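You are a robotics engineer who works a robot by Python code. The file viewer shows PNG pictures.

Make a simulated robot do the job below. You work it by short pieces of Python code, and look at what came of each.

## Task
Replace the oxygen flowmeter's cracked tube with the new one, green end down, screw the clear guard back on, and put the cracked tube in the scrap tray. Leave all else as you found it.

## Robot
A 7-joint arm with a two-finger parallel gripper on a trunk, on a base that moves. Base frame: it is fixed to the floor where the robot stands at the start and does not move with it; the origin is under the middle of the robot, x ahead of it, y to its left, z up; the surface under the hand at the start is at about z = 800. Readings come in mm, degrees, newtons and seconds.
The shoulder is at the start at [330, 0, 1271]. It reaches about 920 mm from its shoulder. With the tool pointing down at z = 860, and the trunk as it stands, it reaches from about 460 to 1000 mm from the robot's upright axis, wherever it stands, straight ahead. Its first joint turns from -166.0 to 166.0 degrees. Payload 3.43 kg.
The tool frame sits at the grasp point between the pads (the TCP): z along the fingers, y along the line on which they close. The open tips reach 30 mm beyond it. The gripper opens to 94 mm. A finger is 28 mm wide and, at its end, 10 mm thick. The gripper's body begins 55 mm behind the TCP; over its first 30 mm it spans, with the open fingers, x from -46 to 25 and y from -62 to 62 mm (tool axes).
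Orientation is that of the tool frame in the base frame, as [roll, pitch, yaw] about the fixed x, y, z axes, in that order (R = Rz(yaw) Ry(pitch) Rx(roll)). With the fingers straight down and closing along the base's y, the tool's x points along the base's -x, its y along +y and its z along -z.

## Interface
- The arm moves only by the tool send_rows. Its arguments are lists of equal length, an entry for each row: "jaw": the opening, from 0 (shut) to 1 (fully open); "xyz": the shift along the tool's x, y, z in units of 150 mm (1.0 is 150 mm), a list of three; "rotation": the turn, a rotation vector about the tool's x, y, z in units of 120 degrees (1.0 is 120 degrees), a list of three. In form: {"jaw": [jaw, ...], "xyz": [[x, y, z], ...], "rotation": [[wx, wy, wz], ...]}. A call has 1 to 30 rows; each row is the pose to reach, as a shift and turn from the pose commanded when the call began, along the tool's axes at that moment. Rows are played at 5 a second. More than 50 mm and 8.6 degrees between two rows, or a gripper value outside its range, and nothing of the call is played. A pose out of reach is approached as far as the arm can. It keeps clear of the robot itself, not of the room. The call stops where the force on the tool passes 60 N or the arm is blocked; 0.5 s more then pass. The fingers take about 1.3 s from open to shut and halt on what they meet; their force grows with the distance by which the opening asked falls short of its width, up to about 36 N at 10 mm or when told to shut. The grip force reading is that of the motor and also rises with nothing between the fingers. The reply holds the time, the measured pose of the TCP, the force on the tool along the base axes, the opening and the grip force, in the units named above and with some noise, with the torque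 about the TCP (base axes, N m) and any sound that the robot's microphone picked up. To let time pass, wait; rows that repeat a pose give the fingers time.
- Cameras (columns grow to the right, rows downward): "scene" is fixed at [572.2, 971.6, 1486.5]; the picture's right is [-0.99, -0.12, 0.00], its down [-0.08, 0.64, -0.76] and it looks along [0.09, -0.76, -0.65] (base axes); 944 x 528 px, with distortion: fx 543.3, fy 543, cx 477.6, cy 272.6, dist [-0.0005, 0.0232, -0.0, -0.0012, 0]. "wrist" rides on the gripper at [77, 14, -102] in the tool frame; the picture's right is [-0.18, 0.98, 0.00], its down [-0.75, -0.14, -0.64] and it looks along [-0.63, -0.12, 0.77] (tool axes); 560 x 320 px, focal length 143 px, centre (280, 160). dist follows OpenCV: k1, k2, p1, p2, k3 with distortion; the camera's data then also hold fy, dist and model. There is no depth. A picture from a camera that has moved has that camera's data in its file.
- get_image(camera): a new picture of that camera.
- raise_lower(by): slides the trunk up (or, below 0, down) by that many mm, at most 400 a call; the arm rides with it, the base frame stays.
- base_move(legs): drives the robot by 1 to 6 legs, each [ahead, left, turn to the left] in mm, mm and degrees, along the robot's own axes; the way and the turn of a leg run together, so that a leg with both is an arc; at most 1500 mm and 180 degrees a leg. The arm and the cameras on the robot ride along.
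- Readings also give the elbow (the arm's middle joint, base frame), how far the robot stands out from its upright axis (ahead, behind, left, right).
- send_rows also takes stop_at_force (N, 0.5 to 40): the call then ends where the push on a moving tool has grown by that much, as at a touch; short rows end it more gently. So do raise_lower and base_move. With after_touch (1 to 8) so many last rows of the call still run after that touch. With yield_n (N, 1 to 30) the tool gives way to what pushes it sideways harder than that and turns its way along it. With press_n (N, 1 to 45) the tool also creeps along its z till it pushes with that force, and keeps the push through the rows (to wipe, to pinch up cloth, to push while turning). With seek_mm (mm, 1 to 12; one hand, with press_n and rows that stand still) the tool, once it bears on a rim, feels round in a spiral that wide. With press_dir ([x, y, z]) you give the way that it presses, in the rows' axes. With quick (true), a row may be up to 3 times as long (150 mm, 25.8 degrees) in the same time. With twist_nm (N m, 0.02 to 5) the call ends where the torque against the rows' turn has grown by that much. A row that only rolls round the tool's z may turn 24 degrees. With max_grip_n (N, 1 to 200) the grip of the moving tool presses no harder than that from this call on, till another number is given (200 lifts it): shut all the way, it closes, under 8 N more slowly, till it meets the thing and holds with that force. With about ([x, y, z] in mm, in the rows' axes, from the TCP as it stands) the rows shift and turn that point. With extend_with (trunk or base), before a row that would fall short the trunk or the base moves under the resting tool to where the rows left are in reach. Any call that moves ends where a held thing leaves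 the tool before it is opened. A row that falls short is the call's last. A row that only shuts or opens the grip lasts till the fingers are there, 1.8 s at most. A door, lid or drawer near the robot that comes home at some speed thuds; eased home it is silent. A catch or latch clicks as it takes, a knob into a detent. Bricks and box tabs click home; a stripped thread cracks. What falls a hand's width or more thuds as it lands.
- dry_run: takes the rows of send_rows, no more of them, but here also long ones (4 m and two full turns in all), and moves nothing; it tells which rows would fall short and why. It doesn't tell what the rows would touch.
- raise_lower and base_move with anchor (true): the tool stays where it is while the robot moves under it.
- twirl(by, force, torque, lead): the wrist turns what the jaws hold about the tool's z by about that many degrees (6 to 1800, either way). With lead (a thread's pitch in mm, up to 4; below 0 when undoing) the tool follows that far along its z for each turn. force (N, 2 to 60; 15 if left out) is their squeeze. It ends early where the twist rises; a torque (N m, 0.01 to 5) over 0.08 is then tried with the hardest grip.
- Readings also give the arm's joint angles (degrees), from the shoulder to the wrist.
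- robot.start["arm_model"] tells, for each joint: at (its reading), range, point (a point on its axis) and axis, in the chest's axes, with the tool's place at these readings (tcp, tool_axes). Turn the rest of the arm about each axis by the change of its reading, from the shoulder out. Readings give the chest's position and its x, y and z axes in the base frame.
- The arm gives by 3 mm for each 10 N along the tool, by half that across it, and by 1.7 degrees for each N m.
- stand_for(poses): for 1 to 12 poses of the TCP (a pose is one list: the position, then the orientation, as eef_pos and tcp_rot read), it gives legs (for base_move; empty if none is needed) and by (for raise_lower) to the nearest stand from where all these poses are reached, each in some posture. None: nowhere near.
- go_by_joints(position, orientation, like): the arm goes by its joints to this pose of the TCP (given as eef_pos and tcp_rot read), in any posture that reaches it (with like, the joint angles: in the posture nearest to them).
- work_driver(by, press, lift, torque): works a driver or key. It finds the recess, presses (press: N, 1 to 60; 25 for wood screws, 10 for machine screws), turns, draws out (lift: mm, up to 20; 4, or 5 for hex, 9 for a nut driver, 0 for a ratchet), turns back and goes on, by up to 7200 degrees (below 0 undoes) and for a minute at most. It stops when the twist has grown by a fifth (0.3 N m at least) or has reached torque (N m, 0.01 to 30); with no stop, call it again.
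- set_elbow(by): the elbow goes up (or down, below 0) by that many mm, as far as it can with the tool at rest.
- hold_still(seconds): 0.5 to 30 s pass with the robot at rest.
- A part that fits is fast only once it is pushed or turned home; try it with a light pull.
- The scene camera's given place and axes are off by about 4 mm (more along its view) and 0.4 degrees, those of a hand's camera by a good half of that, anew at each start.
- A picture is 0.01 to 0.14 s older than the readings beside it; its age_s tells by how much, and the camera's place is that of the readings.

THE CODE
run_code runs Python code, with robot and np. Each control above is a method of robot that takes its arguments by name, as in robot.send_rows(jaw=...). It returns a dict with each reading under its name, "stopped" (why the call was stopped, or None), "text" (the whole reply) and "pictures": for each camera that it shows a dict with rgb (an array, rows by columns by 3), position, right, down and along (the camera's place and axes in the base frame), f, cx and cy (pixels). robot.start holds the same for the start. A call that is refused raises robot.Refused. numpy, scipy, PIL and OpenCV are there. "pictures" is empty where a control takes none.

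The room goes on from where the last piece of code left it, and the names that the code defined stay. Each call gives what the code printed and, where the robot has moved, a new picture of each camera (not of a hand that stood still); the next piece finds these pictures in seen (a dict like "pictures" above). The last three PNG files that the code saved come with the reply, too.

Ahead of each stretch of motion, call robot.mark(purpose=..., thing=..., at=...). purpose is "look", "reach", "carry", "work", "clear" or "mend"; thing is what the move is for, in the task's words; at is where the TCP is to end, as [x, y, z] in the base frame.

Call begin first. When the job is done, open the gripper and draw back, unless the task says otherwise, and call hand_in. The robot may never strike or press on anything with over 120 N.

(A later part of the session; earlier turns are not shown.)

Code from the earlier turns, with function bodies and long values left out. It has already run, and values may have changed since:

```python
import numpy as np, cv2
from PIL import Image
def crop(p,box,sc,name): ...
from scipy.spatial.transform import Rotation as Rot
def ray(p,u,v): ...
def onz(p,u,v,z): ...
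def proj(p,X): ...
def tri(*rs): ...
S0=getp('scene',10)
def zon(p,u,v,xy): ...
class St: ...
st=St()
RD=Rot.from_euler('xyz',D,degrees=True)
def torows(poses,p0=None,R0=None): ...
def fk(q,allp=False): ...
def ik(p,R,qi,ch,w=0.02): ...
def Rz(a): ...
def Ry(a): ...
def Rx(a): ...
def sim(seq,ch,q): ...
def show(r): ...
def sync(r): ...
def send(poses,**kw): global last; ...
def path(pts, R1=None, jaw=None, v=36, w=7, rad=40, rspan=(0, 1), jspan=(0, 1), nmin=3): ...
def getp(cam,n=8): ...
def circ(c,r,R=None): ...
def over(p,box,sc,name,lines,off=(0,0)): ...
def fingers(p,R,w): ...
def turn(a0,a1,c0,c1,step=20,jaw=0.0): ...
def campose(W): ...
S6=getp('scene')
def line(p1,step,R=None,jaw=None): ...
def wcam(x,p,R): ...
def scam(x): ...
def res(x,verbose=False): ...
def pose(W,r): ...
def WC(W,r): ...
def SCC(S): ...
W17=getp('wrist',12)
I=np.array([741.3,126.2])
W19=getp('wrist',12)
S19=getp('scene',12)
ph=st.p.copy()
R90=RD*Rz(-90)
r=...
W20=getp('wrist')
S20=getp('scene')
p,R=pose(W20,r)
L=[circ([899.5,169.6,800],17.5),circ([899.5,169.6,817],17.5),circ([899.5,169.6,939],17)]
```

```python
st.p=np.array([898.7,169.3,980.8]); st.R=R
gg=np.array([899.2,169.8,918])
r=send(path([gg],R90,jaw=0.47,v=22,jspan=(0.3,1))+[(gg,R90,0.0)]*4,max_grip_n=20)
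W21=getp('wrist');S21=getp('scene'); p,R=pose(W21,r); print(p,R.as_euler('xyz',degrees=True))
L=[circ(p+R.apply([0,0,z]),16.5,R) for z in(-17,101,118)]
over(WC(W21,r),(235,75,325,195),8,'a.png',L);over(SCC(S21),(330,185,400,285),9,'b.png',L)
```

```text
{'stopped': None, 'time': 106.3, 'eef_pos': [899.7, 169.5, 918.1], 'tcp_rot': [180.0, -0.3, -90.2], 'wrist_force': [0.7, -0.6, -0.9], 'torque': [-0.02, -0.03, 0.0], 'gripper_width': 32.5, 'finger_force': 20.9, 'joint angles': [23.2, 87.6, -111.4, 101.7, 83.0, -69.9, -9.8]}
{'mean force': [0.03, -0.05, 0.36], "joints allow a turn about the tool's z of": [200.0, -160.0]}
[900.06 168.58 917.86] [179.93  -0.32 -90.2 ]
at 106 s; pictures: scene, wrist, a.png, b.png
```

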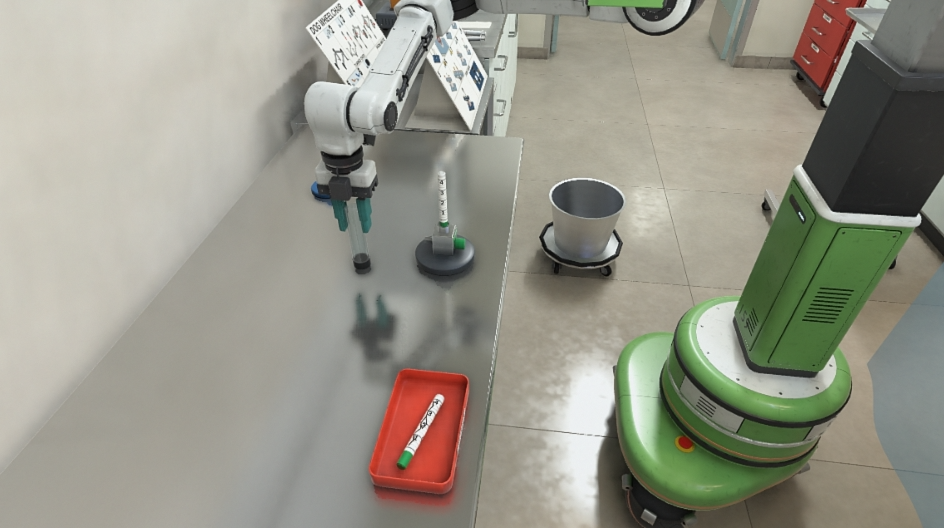

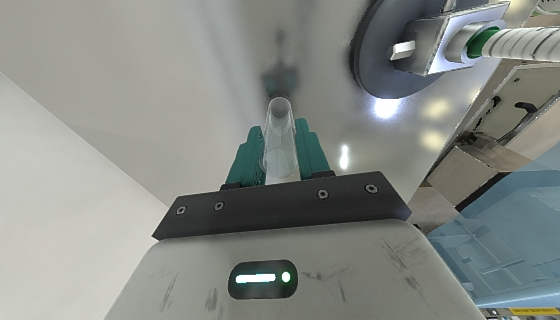

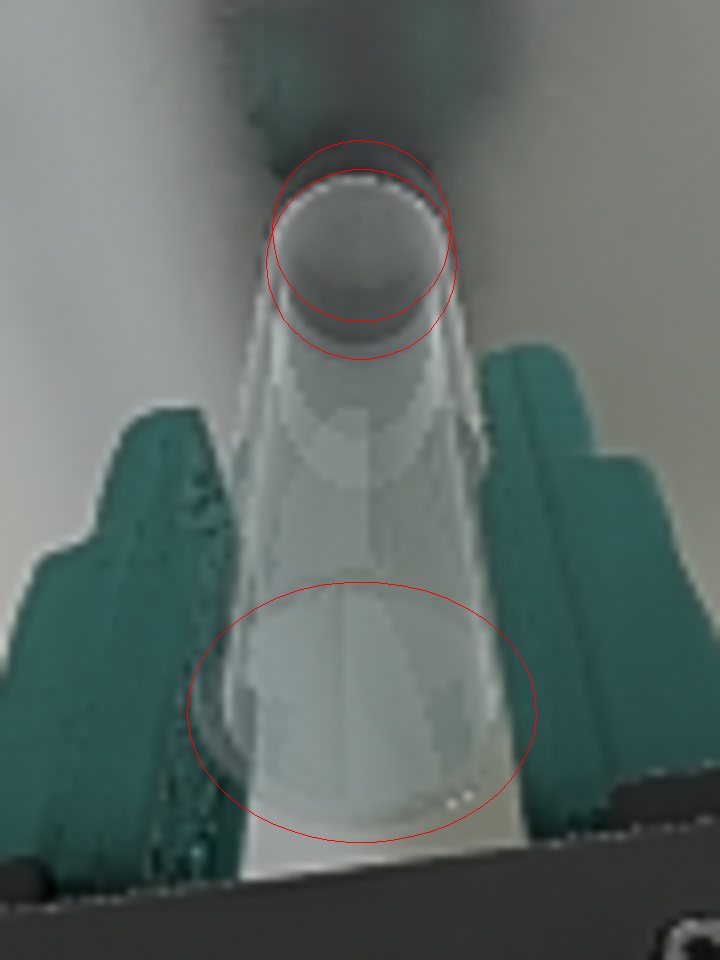

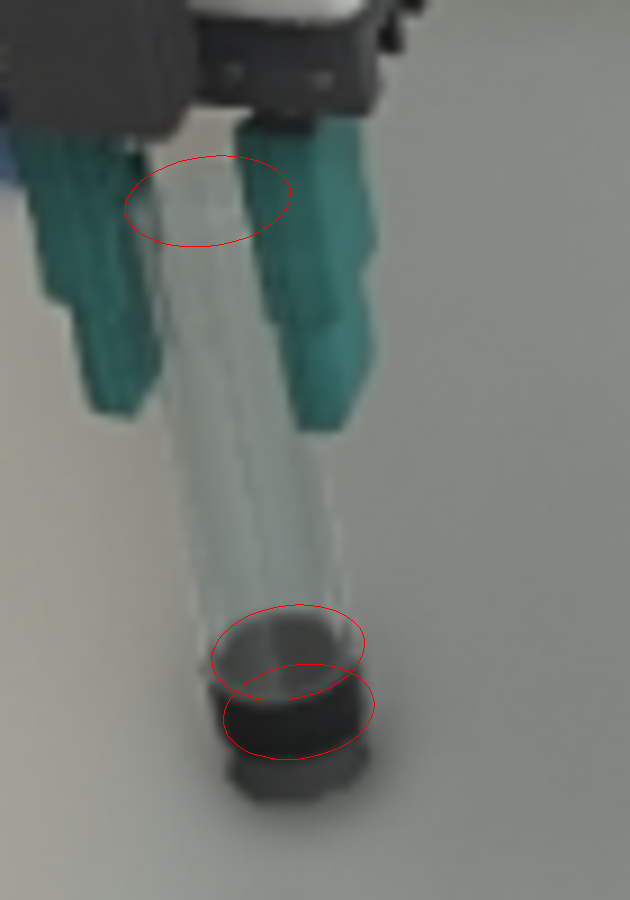

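```python
st.p=np.array([899.6,169.3,918]); st.R=Rot.concatenate([R90,R]).mean()
R180=RD*Rz(-180)
robot.mark(purpose='carry',thing='clear guard',at=[741.1,126.6,993])
ps=path([[899.6,169.3,1150],[741.1,126.6,1150],[741.1,126.6,1120]],R180,v=36,w=8,rad=[80,20],rspan=(0.12,0.9))
d=robot.dry_run(**torows(ps))['text']; print(len(ps),d)
if d.startswith('every'): r=send(ps)
W22=getp('wrist');S22=getp('scene'); p,R=pose(W22,r); print(p,R.as_euler('xyz',degrees=True))
L=[circ([741.1,126.5,p[2]+z],16.5) for z in(-101,-118)]
over(WC(W22,r),(235,55,325,175),8,'a.png',L+[circ([741.1,126.5,992.6],7)]);over(SCC(S22),(410,115,475,215),9,'b.png',L)
```

```text
16 every row is in reach
{'stopped': None, 'time': 110.0, 'eef_pos': [740.7, 126.6, 1119.5], 'tcp_rot': [-179.8, -0.1, -0.1], 'wrist_force': [0.3, 0.0, -0.6], 'torque': [0.01, 0.01, 0.01], 'gripper_width': 32.5, 'finger_force': 21.2, 'joint angles': [41.8, 102.3, -85.3, 140.7, 101.2, -83.3, -81.2]}
{"joints allow a turn about the tool's z of": [190.0, -90.0]}
[ 740.23  126.4  1119.22] [-179.8    -0.09   -0.11]
at 110 s; pictures: scene, wrist, a.png, b.png
```

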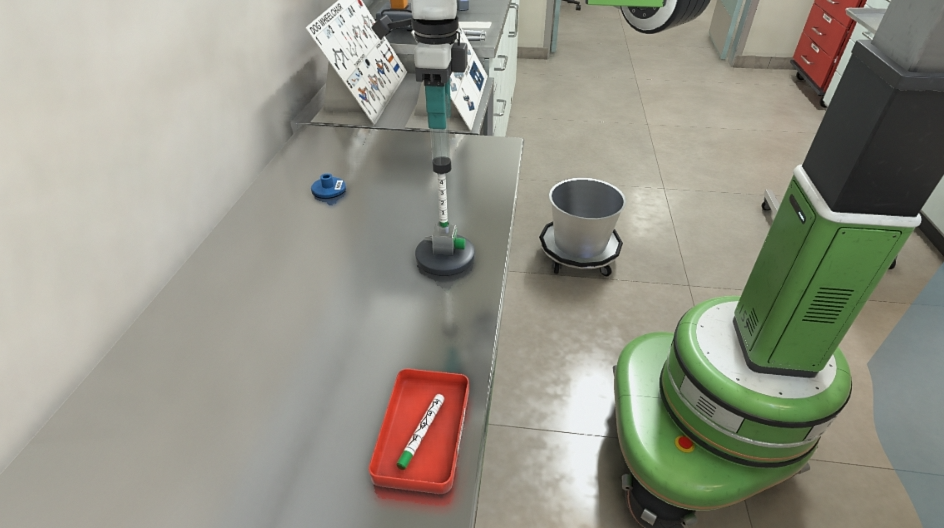

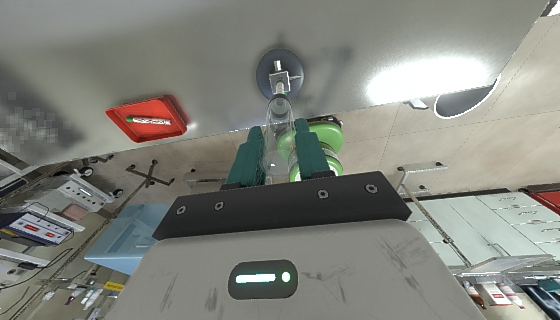

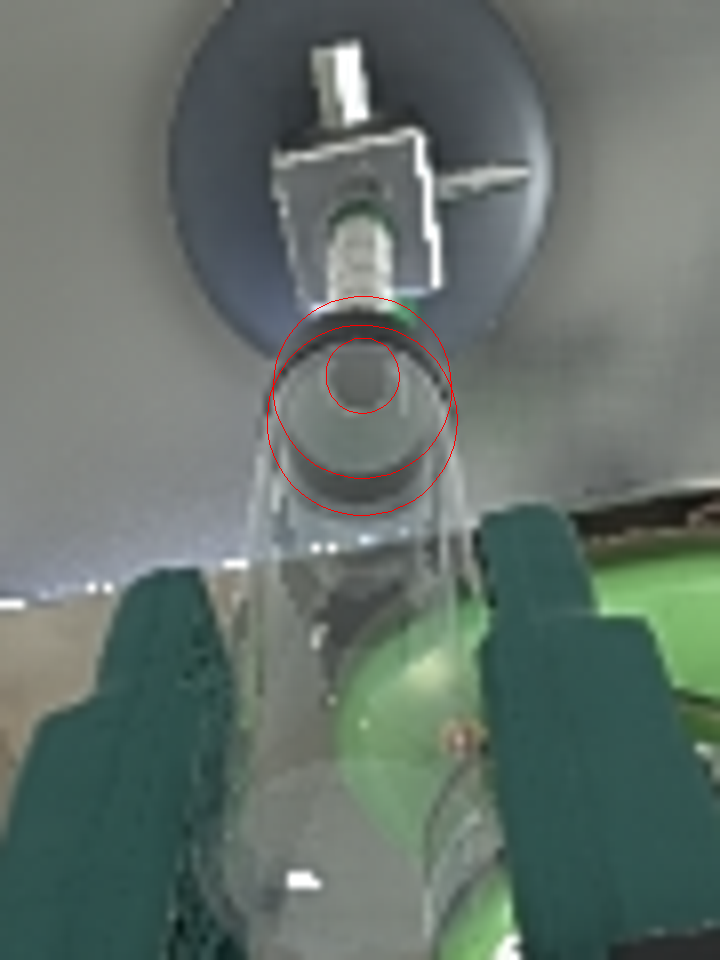

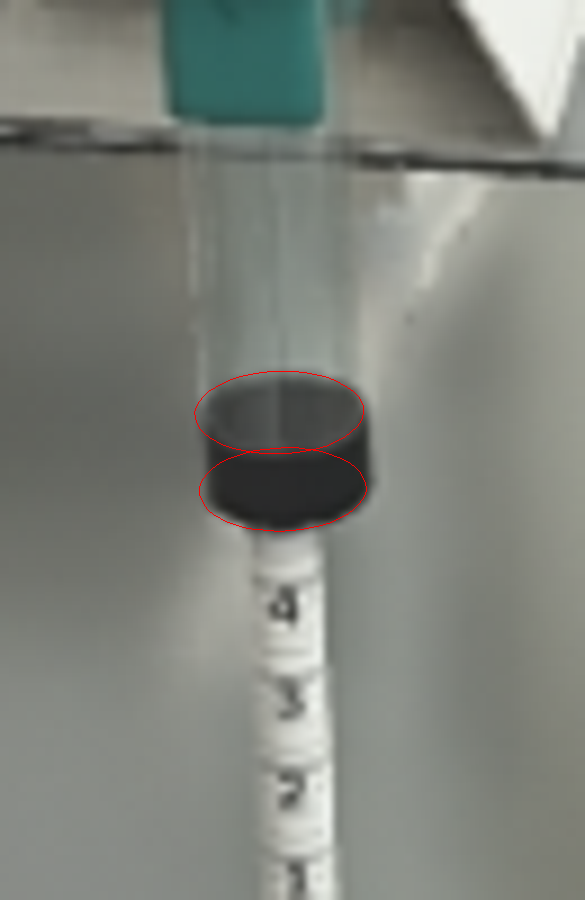

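```python
st.p=np.array([740.4,126.5,1119.6])
r=send(path([[741.4,126.5,1110],[741.4,126.5,1005]],v=16,rad=4))
W23=getp('wrist',12);S23=getp('scene',12); p,R=pose(W23,r); print(p,R.as_euler('xyz',degrees=True))
L=[circ([741.1,126.5,p[2]+z],16.5) for z in(-101,-118)]
over(WC(W23,r),(235,55,325,175),8,'a.png',L+[circ([741.1,126.5,992.6],7),[p+R.apply([0,0,-20]),p+R.apply([0,0,190])]]);over(SCC(S23),(415,175,475,255),11,'b.png',L)
over(SCC(S0),(415,175,475,255),11,'c.png',[circ([741.1,126.5,984.3+z],16.5) for z in(-101,-118)])
```

```text
{'stopped': None, 'time': 112.5, 'eef_pos': [742.1, 127.4, 1005.5], 'tcp_rot': [-179.8, -0.1, -0.1], 'wrist_force': [-0.6, -0.2, -0.7], 'torque': [0.03, 0.0, 0.01], 'gripper_width': 32.5, 'finger_force': 20.8, 'joint angles': [39.6, 92.3, -103.8, 140.0, 80.6, -79.2, -78.9]}
{"joints allow a turn about the tool's z of": [260.0, -90.0]}
[ 741.67  127.35 1005.99] [-179.82   -0.11   -0.13]
at 112 s; pictures: scene, wrist, a.png, b.png, c.png
```

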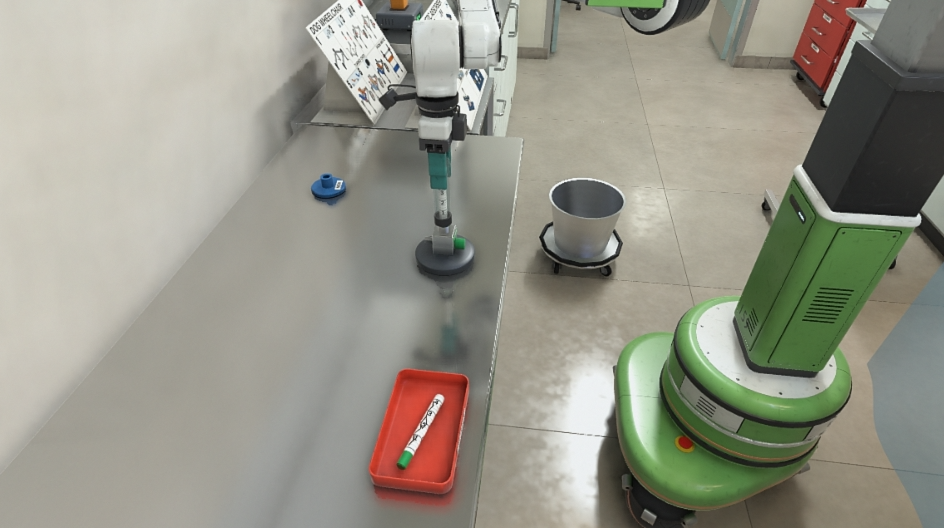

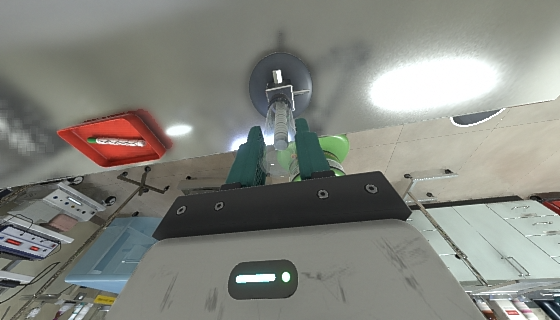

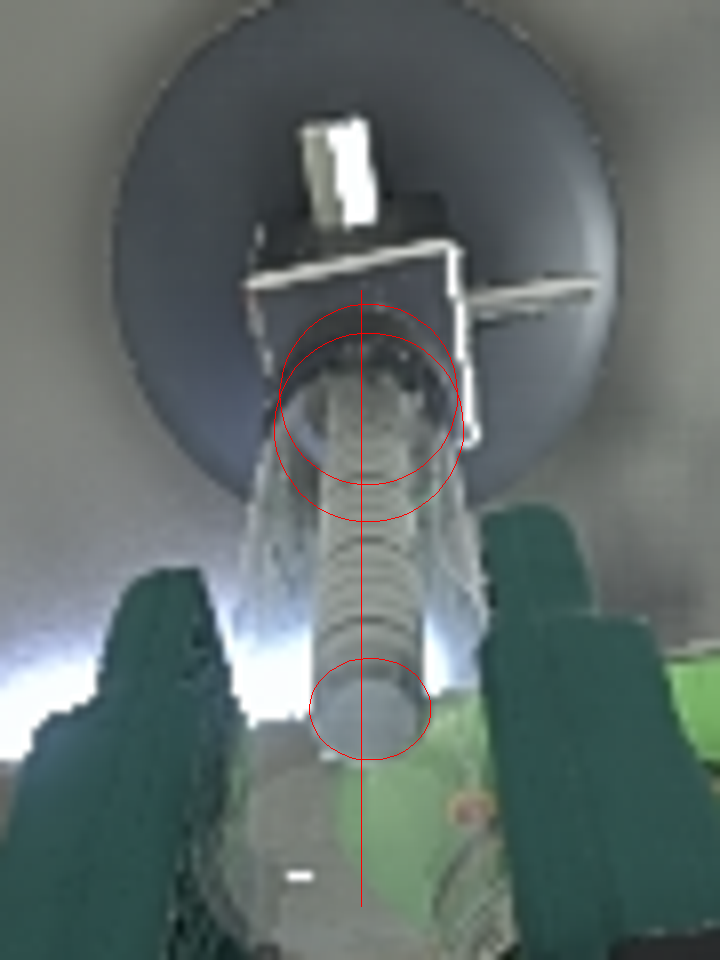

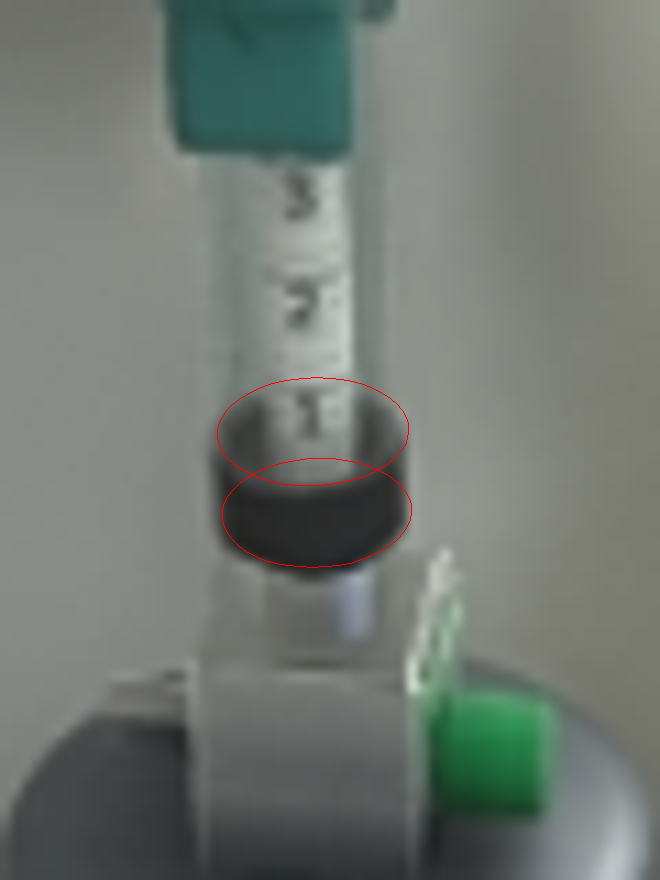

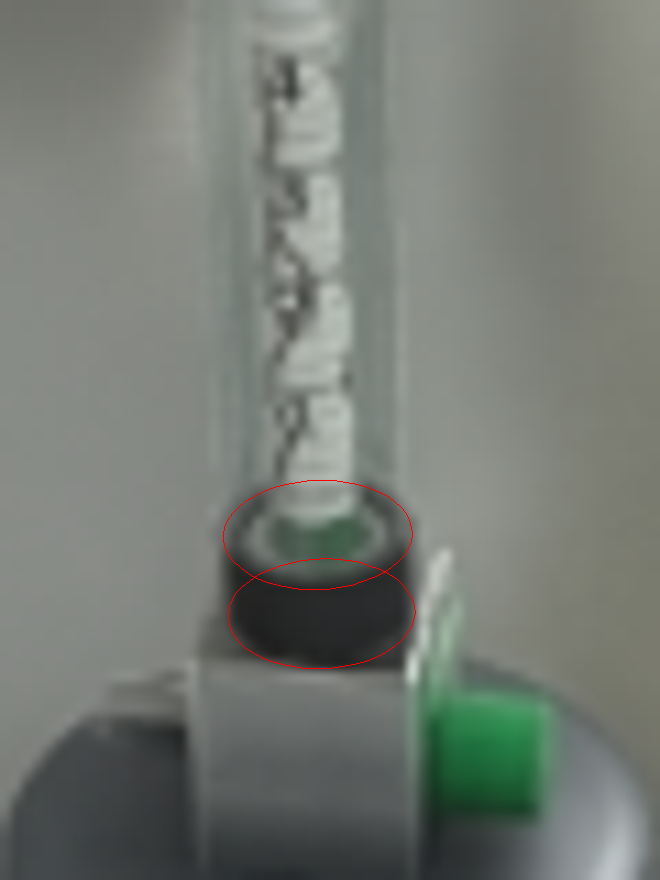

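```python
st.p=np.array([741.7,127.3,1005.6]); st.R=R
I=np.array([741.1,126.5])
r=send([(np.r_[I,z],R180,0.0) for z in [1003.5,1001,998.5]+list(np.arange(996.5,984,-1.3))],stop_at_force=6); print(r['text'])
W24=getp('wrist',12);S24=getp('scene',12); p,R=pose(W24,r); print(p,R.as_euler('xyz',degrees=True))
L=[circ([741.1,126.5,p[2]+z],16.5) for z in(-101,-118)]
over(WC(W24,r),(235,55,325,175),8,'a.png',[circ([741.1,126.5,992.6],7),[p+R.apply([0,0,-20]),p+R.apply([0,0,190])]]);over(SCC(S24),(415,175,475,255),11,'b.png',L)
```

```text
{'stopped': "stopped in row 10: the force on the tool changed by as much as was asked; the commanded pose now lies on the row's line, as far along as the tool got", 'time': 114.9, 'eef_pos': [741.0, 126.0, 991.1], 'tcp_rot': [179.8, -0.3, 0.3], 'wrist_force': [-1.5, 0.0, 1.3], 'torque': [0.0, 0.0, -0.03], 'gripper_width': 32.4, 'finger_force': 21.2, 'joint angles': [39.2, 91.4, -106.6, 139.7, 78.0, -78.4, -78.8]}
{"joints allow a turn about the tool's z of": [260.0, -90.0], 'stopped in row 10': "the force on the tool changed by as much as was asked; the commanded pose now lies on the row's line, as far along as the tool got"}
time: 114.9
eef_pos: [741.0, 126.0, 991.1]
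tcp_rot: [179.8, -0.3, 0.3]
wrist_force: [-1.5, 0.0, 1.3]
torque: [0.0, 0.0, -0.03]
gripper_width: 32.4
finger_force: 21.2
joint angles: [39.2, 91.4, -106.6, 139.7, 78.0, -78.4, -78.8]
elbow: [706.5, -205.9, 1270.5]
joints allow a turn about the tool's z of: [260.0, -90.0]
trunk travel left (down, up): [-468.0, 142.0]
robot x, y, heading: [64.6, 2.3, -0.3]
stands out: [781.0, 450.0, 291.0, 290.0]
chest position: [393.5, -0.0, 1273.4]
chest axes: [[1.0, -0.0001, -0.0002], [0.0001, 1.0, 0.0], [0.0002, 0.0, 1.0]]
stopped in row 10: the force on the tool changed by as much as was asked; the commanded pose now lies on the row's line, as far along as the tool got
[739.94 125.85 990.98] [179.79  -0.18   0.23]
at 115 s; pictures: scene, wrist, a.png, b.png
```

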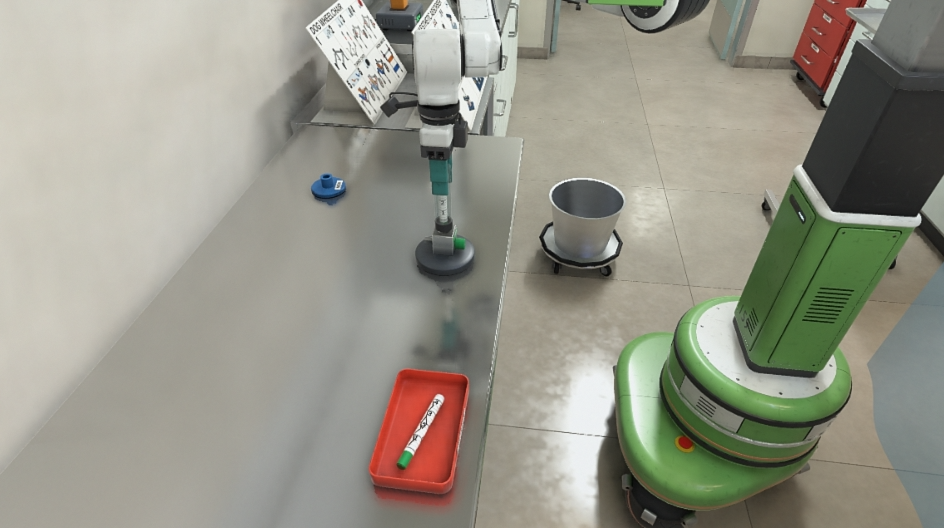

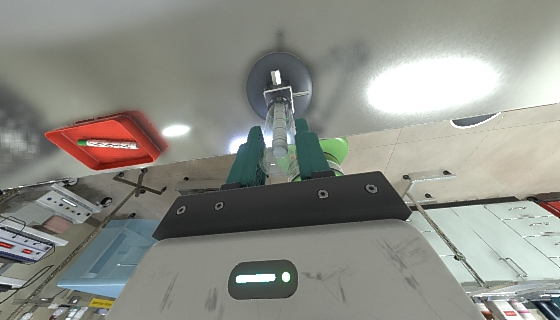

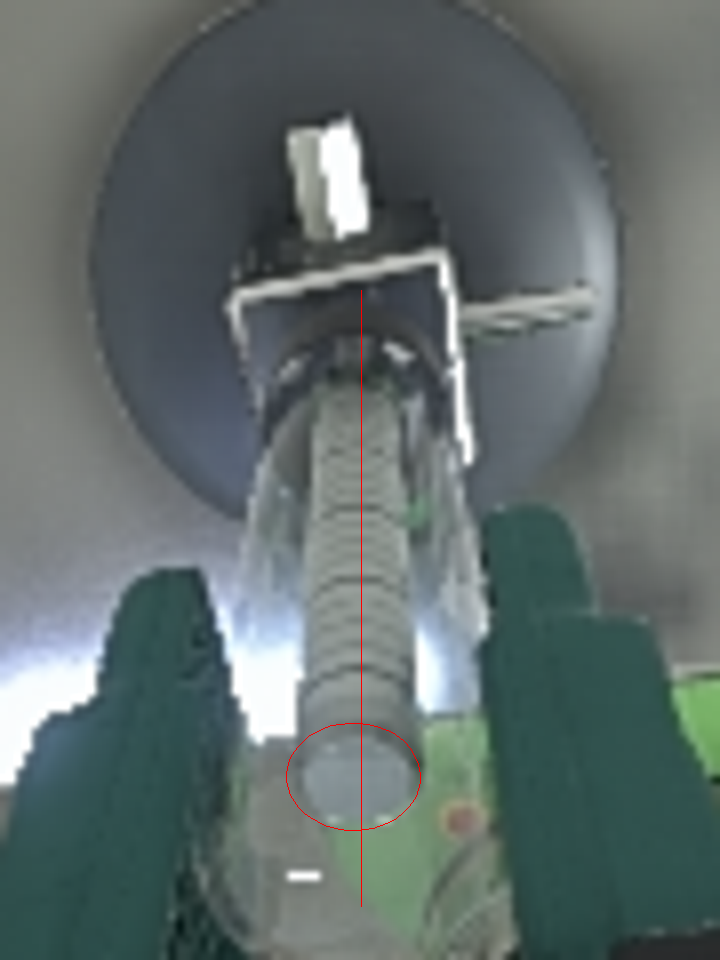

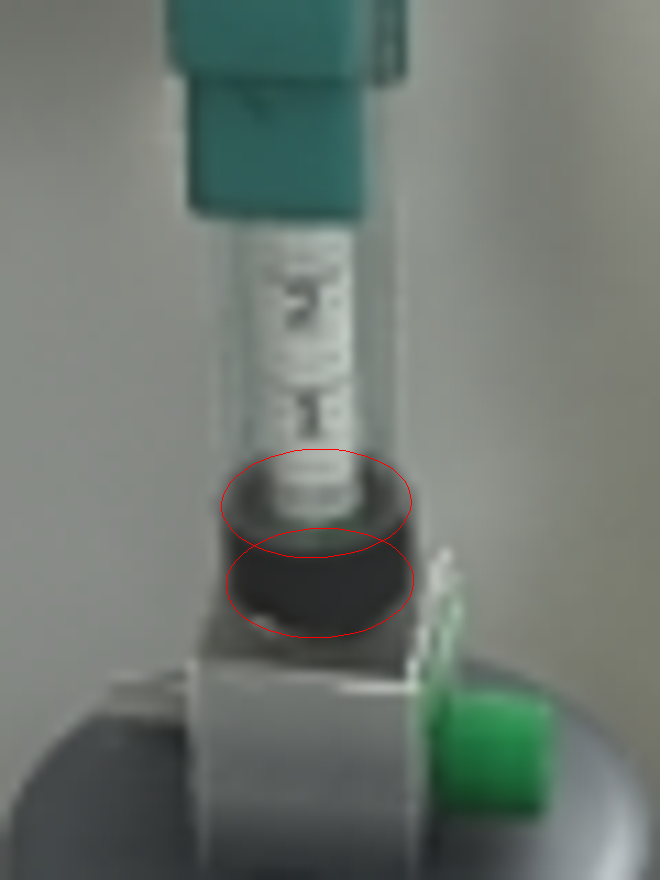

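```python
robot.mark(purpose='work',thing='clear guard',at=[741.1,126.5,984.5])
r=robot.twirl(by=1260,force=18,lead=2.5,torque=0.25); last=r; print(r['text'])
W25=getp('wrist',12);S25=getp('scene',12); p,R=pose(W25,r); print(p,R.as_euler('xyz',degrees=True))
crop(W25,(215,45,345,195),6,'a.png')
Image.fromarray(np.concatenate([S['rgb'][190:280,412:478] for S in (S0,S25)],1)).resize((132*10,90*10),Image.BICUBIC).save('b.png')
```

```text
time: 163.2
eef_pos: [742.4, 126.7, 984.9]
tcp_rot: [-180.0, -1.0, -119.9]
wrist_force: [0.1, 0.2, -1.0]
mean force: [-0.79, -0.15, 0.3]
torque: [-0.01, 0.01, -0.02]
gripper_width: 50.1
finger_force: 0.0
joint angles: [42.1, 65.0, -94.0, 138.3, 70.7, -106.8, 34.4]
elbow: [667.3, -195.2, 1114.0]
trunk travel left (down, up): [-468.0, 142.0]
robot x, y, heading: [64.7, 2.3, -0.3]
stands out: [733.0, 450.0, 291.0, 290.0]
chest position: [393.6, -0.0, 1273.4]
chest axes: [[1.0, 0.0, -0.0002], [0.0, 1.0, 0.0], [0.0002, 0.0, 1.0]]
fingers rolled: 1076.0
strokes: 8
stopped: the twist at the wrist rose to the torque asked for
[741.89 126.56 985.32] [ 179.95   -1.08 -119.97]
at 163 s; pictures: scene, wrist, a.png, b.png
```

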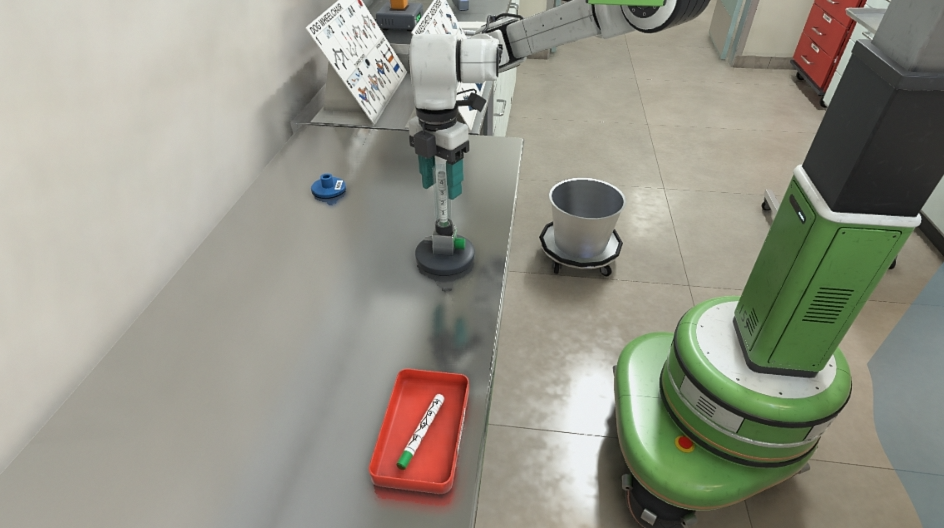

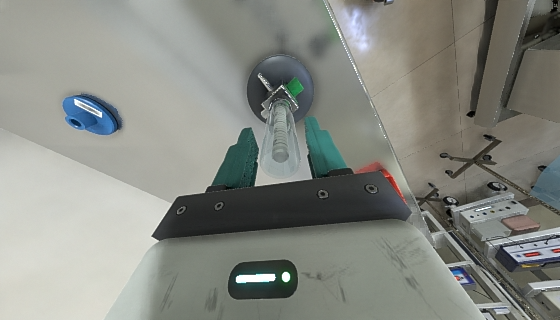

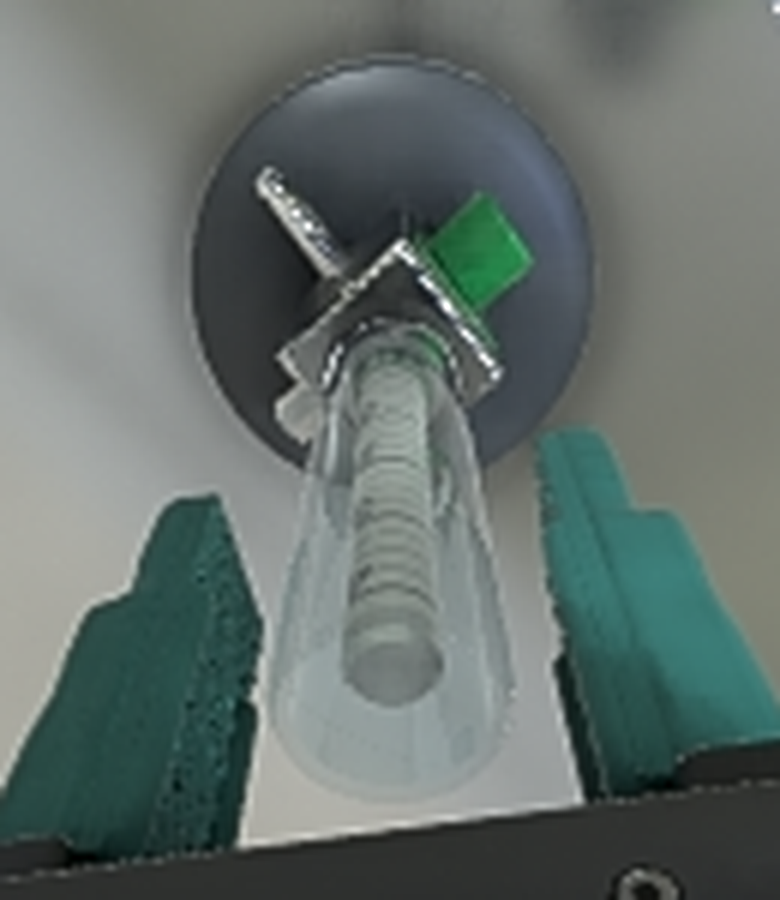

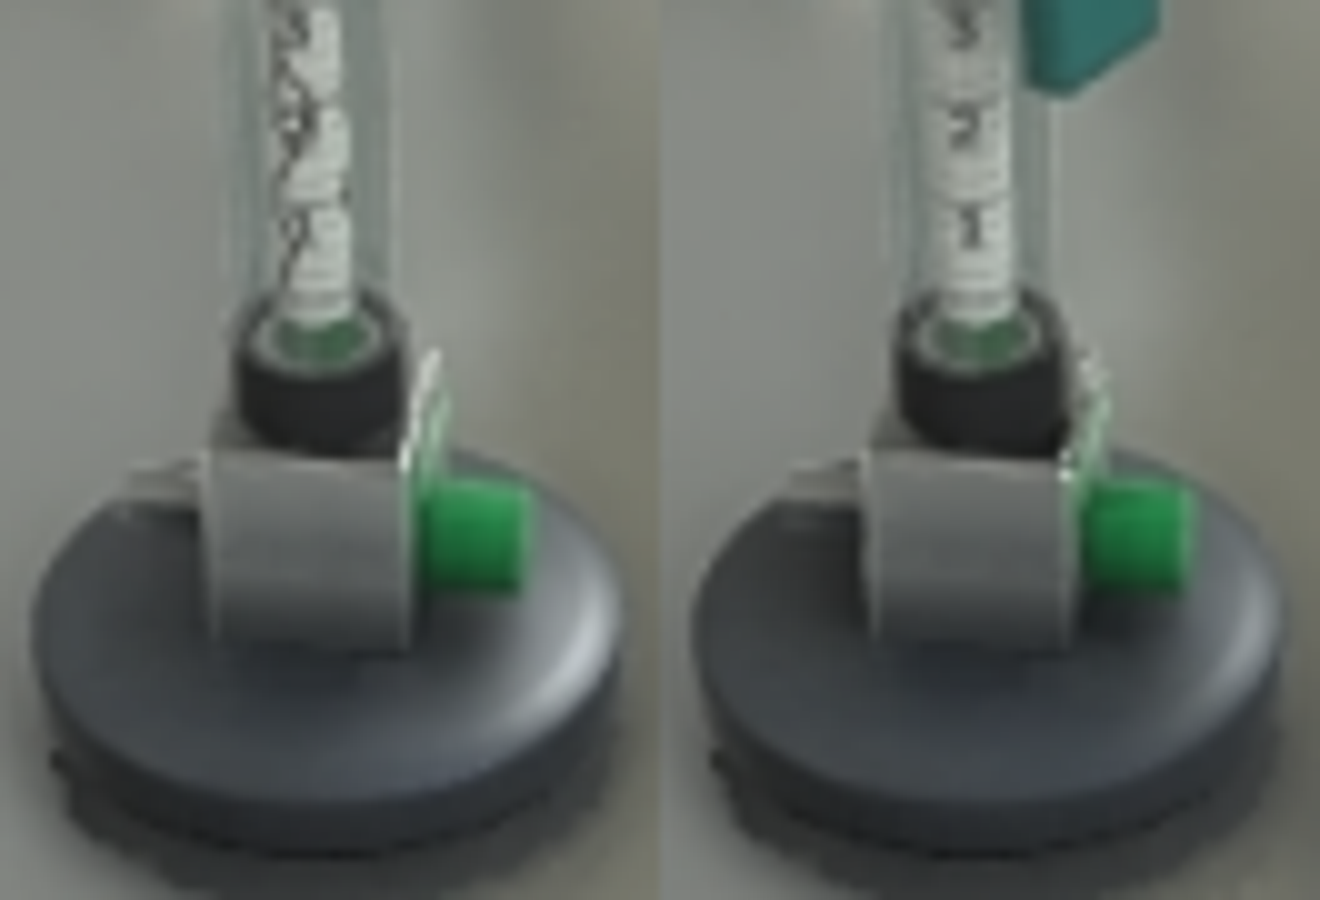

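```python
st.p=p.copy(); st.R=R; st.jaw=0.54
robot.mark(purpose='clear',thing='clear guard',at=[725,165,1125])
r=send(path([[p[0],p[1],1090],[725,165,1125]],jaw=1.0,v=30,rad=25,jspan=(0,0.6)))
S26=getp('scene',12)
Image.fromarray(np.concatenate([S['rgb'][120:510,290:500] for S in (S0,S26)],1)).resize((420*3,390*3),Image.BICUBIC).save('a.png')
Image.fromarray(np.concatenate([S['rgb'][155:285,412:478] for S in (S0,S26)],1)).resize((132*8,130*8),Image.BICUBIC).save('b.png')
```

```text
{'stopped': None, 'time': 165.2, 'eef_pos': [725.8, 166.1, 1126.0], 'tcp_rot': [-179.7, -1.2, -119.9], 'wrist_force': [-0.7, 0.2, 0.5], 'torque': [0.01, 0.01, 0.02], 'gripper_width': 93.9, 'finger_force': 0.0, 'joint angles': [33.2, 91.8, -78.0, 139.6, 100.9, -97.4, 47.1]}
{"joints allow a turn about the tool's z of": [130.0, -220.0]}
at 165 s; pictures: scene, wrist, a.png, b.png
```

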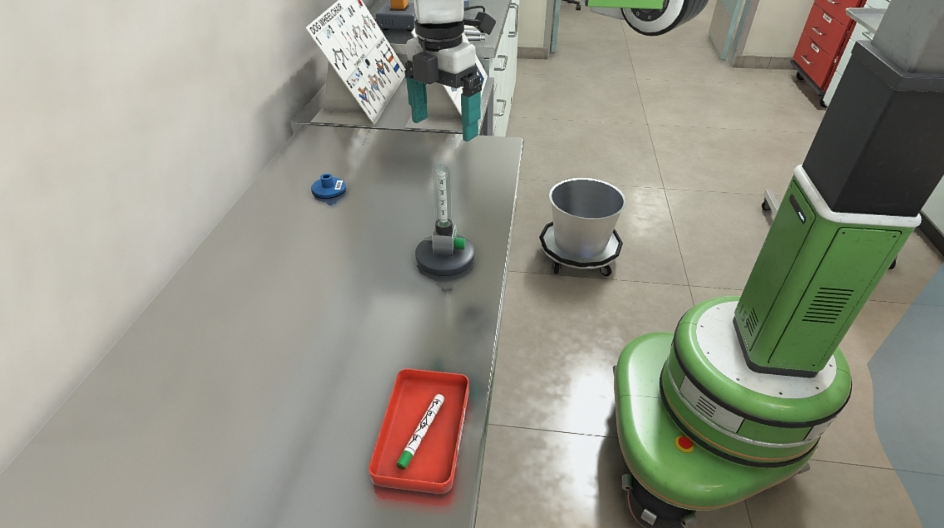

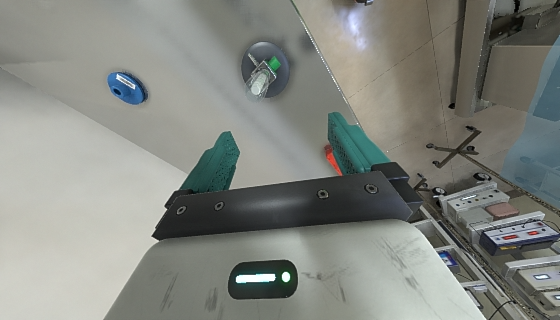

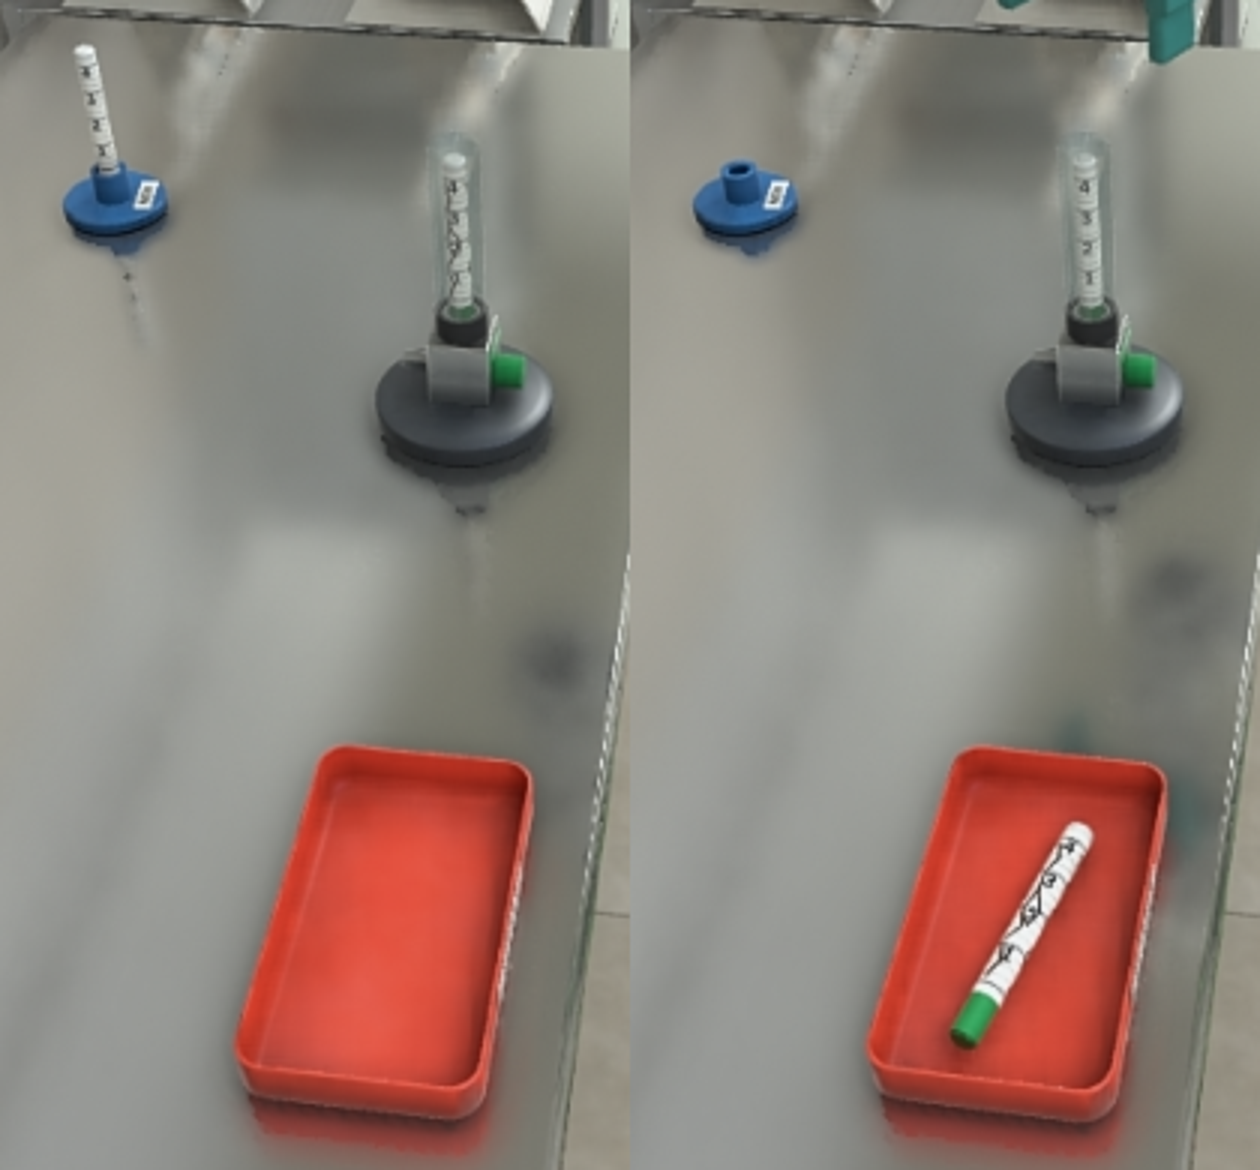

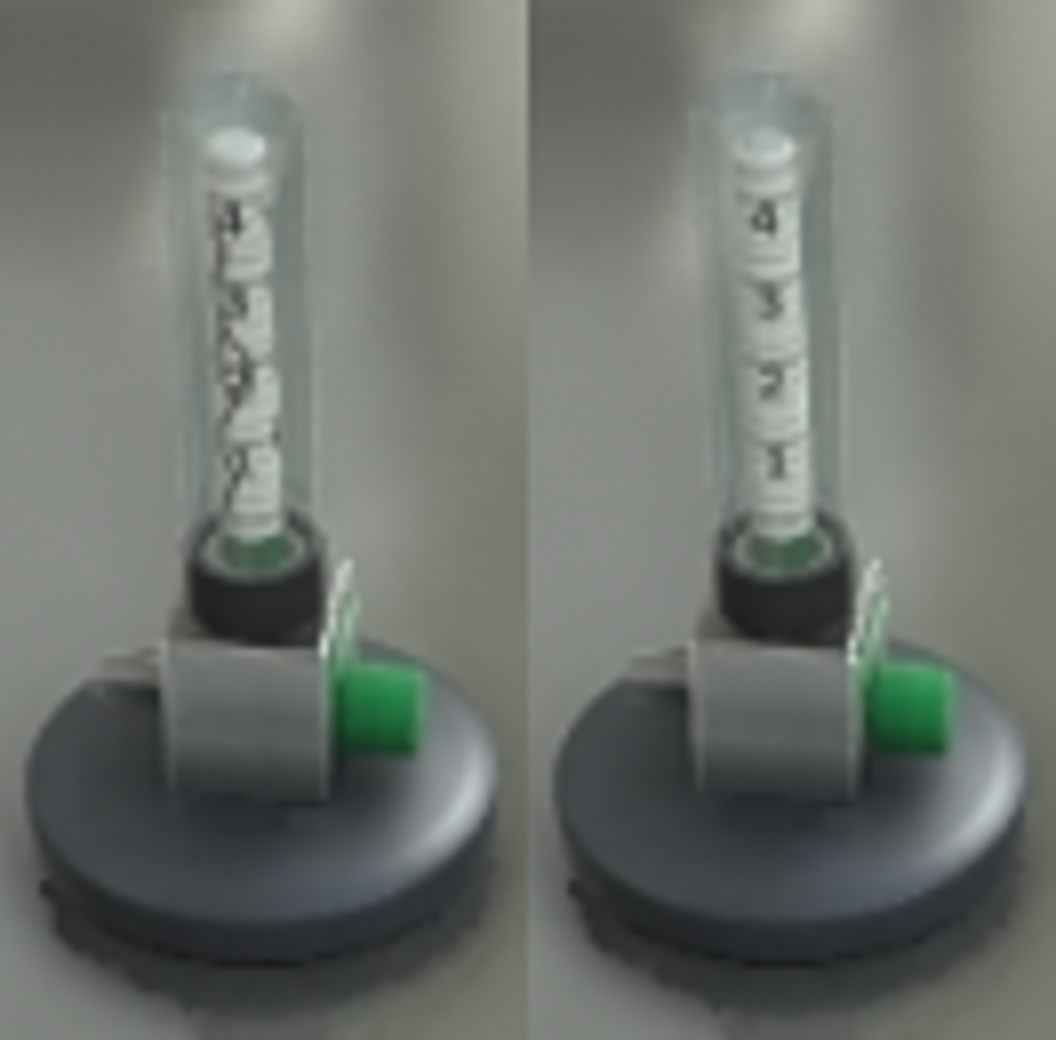

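Request:
hand_in()

```text
Handed in.
```

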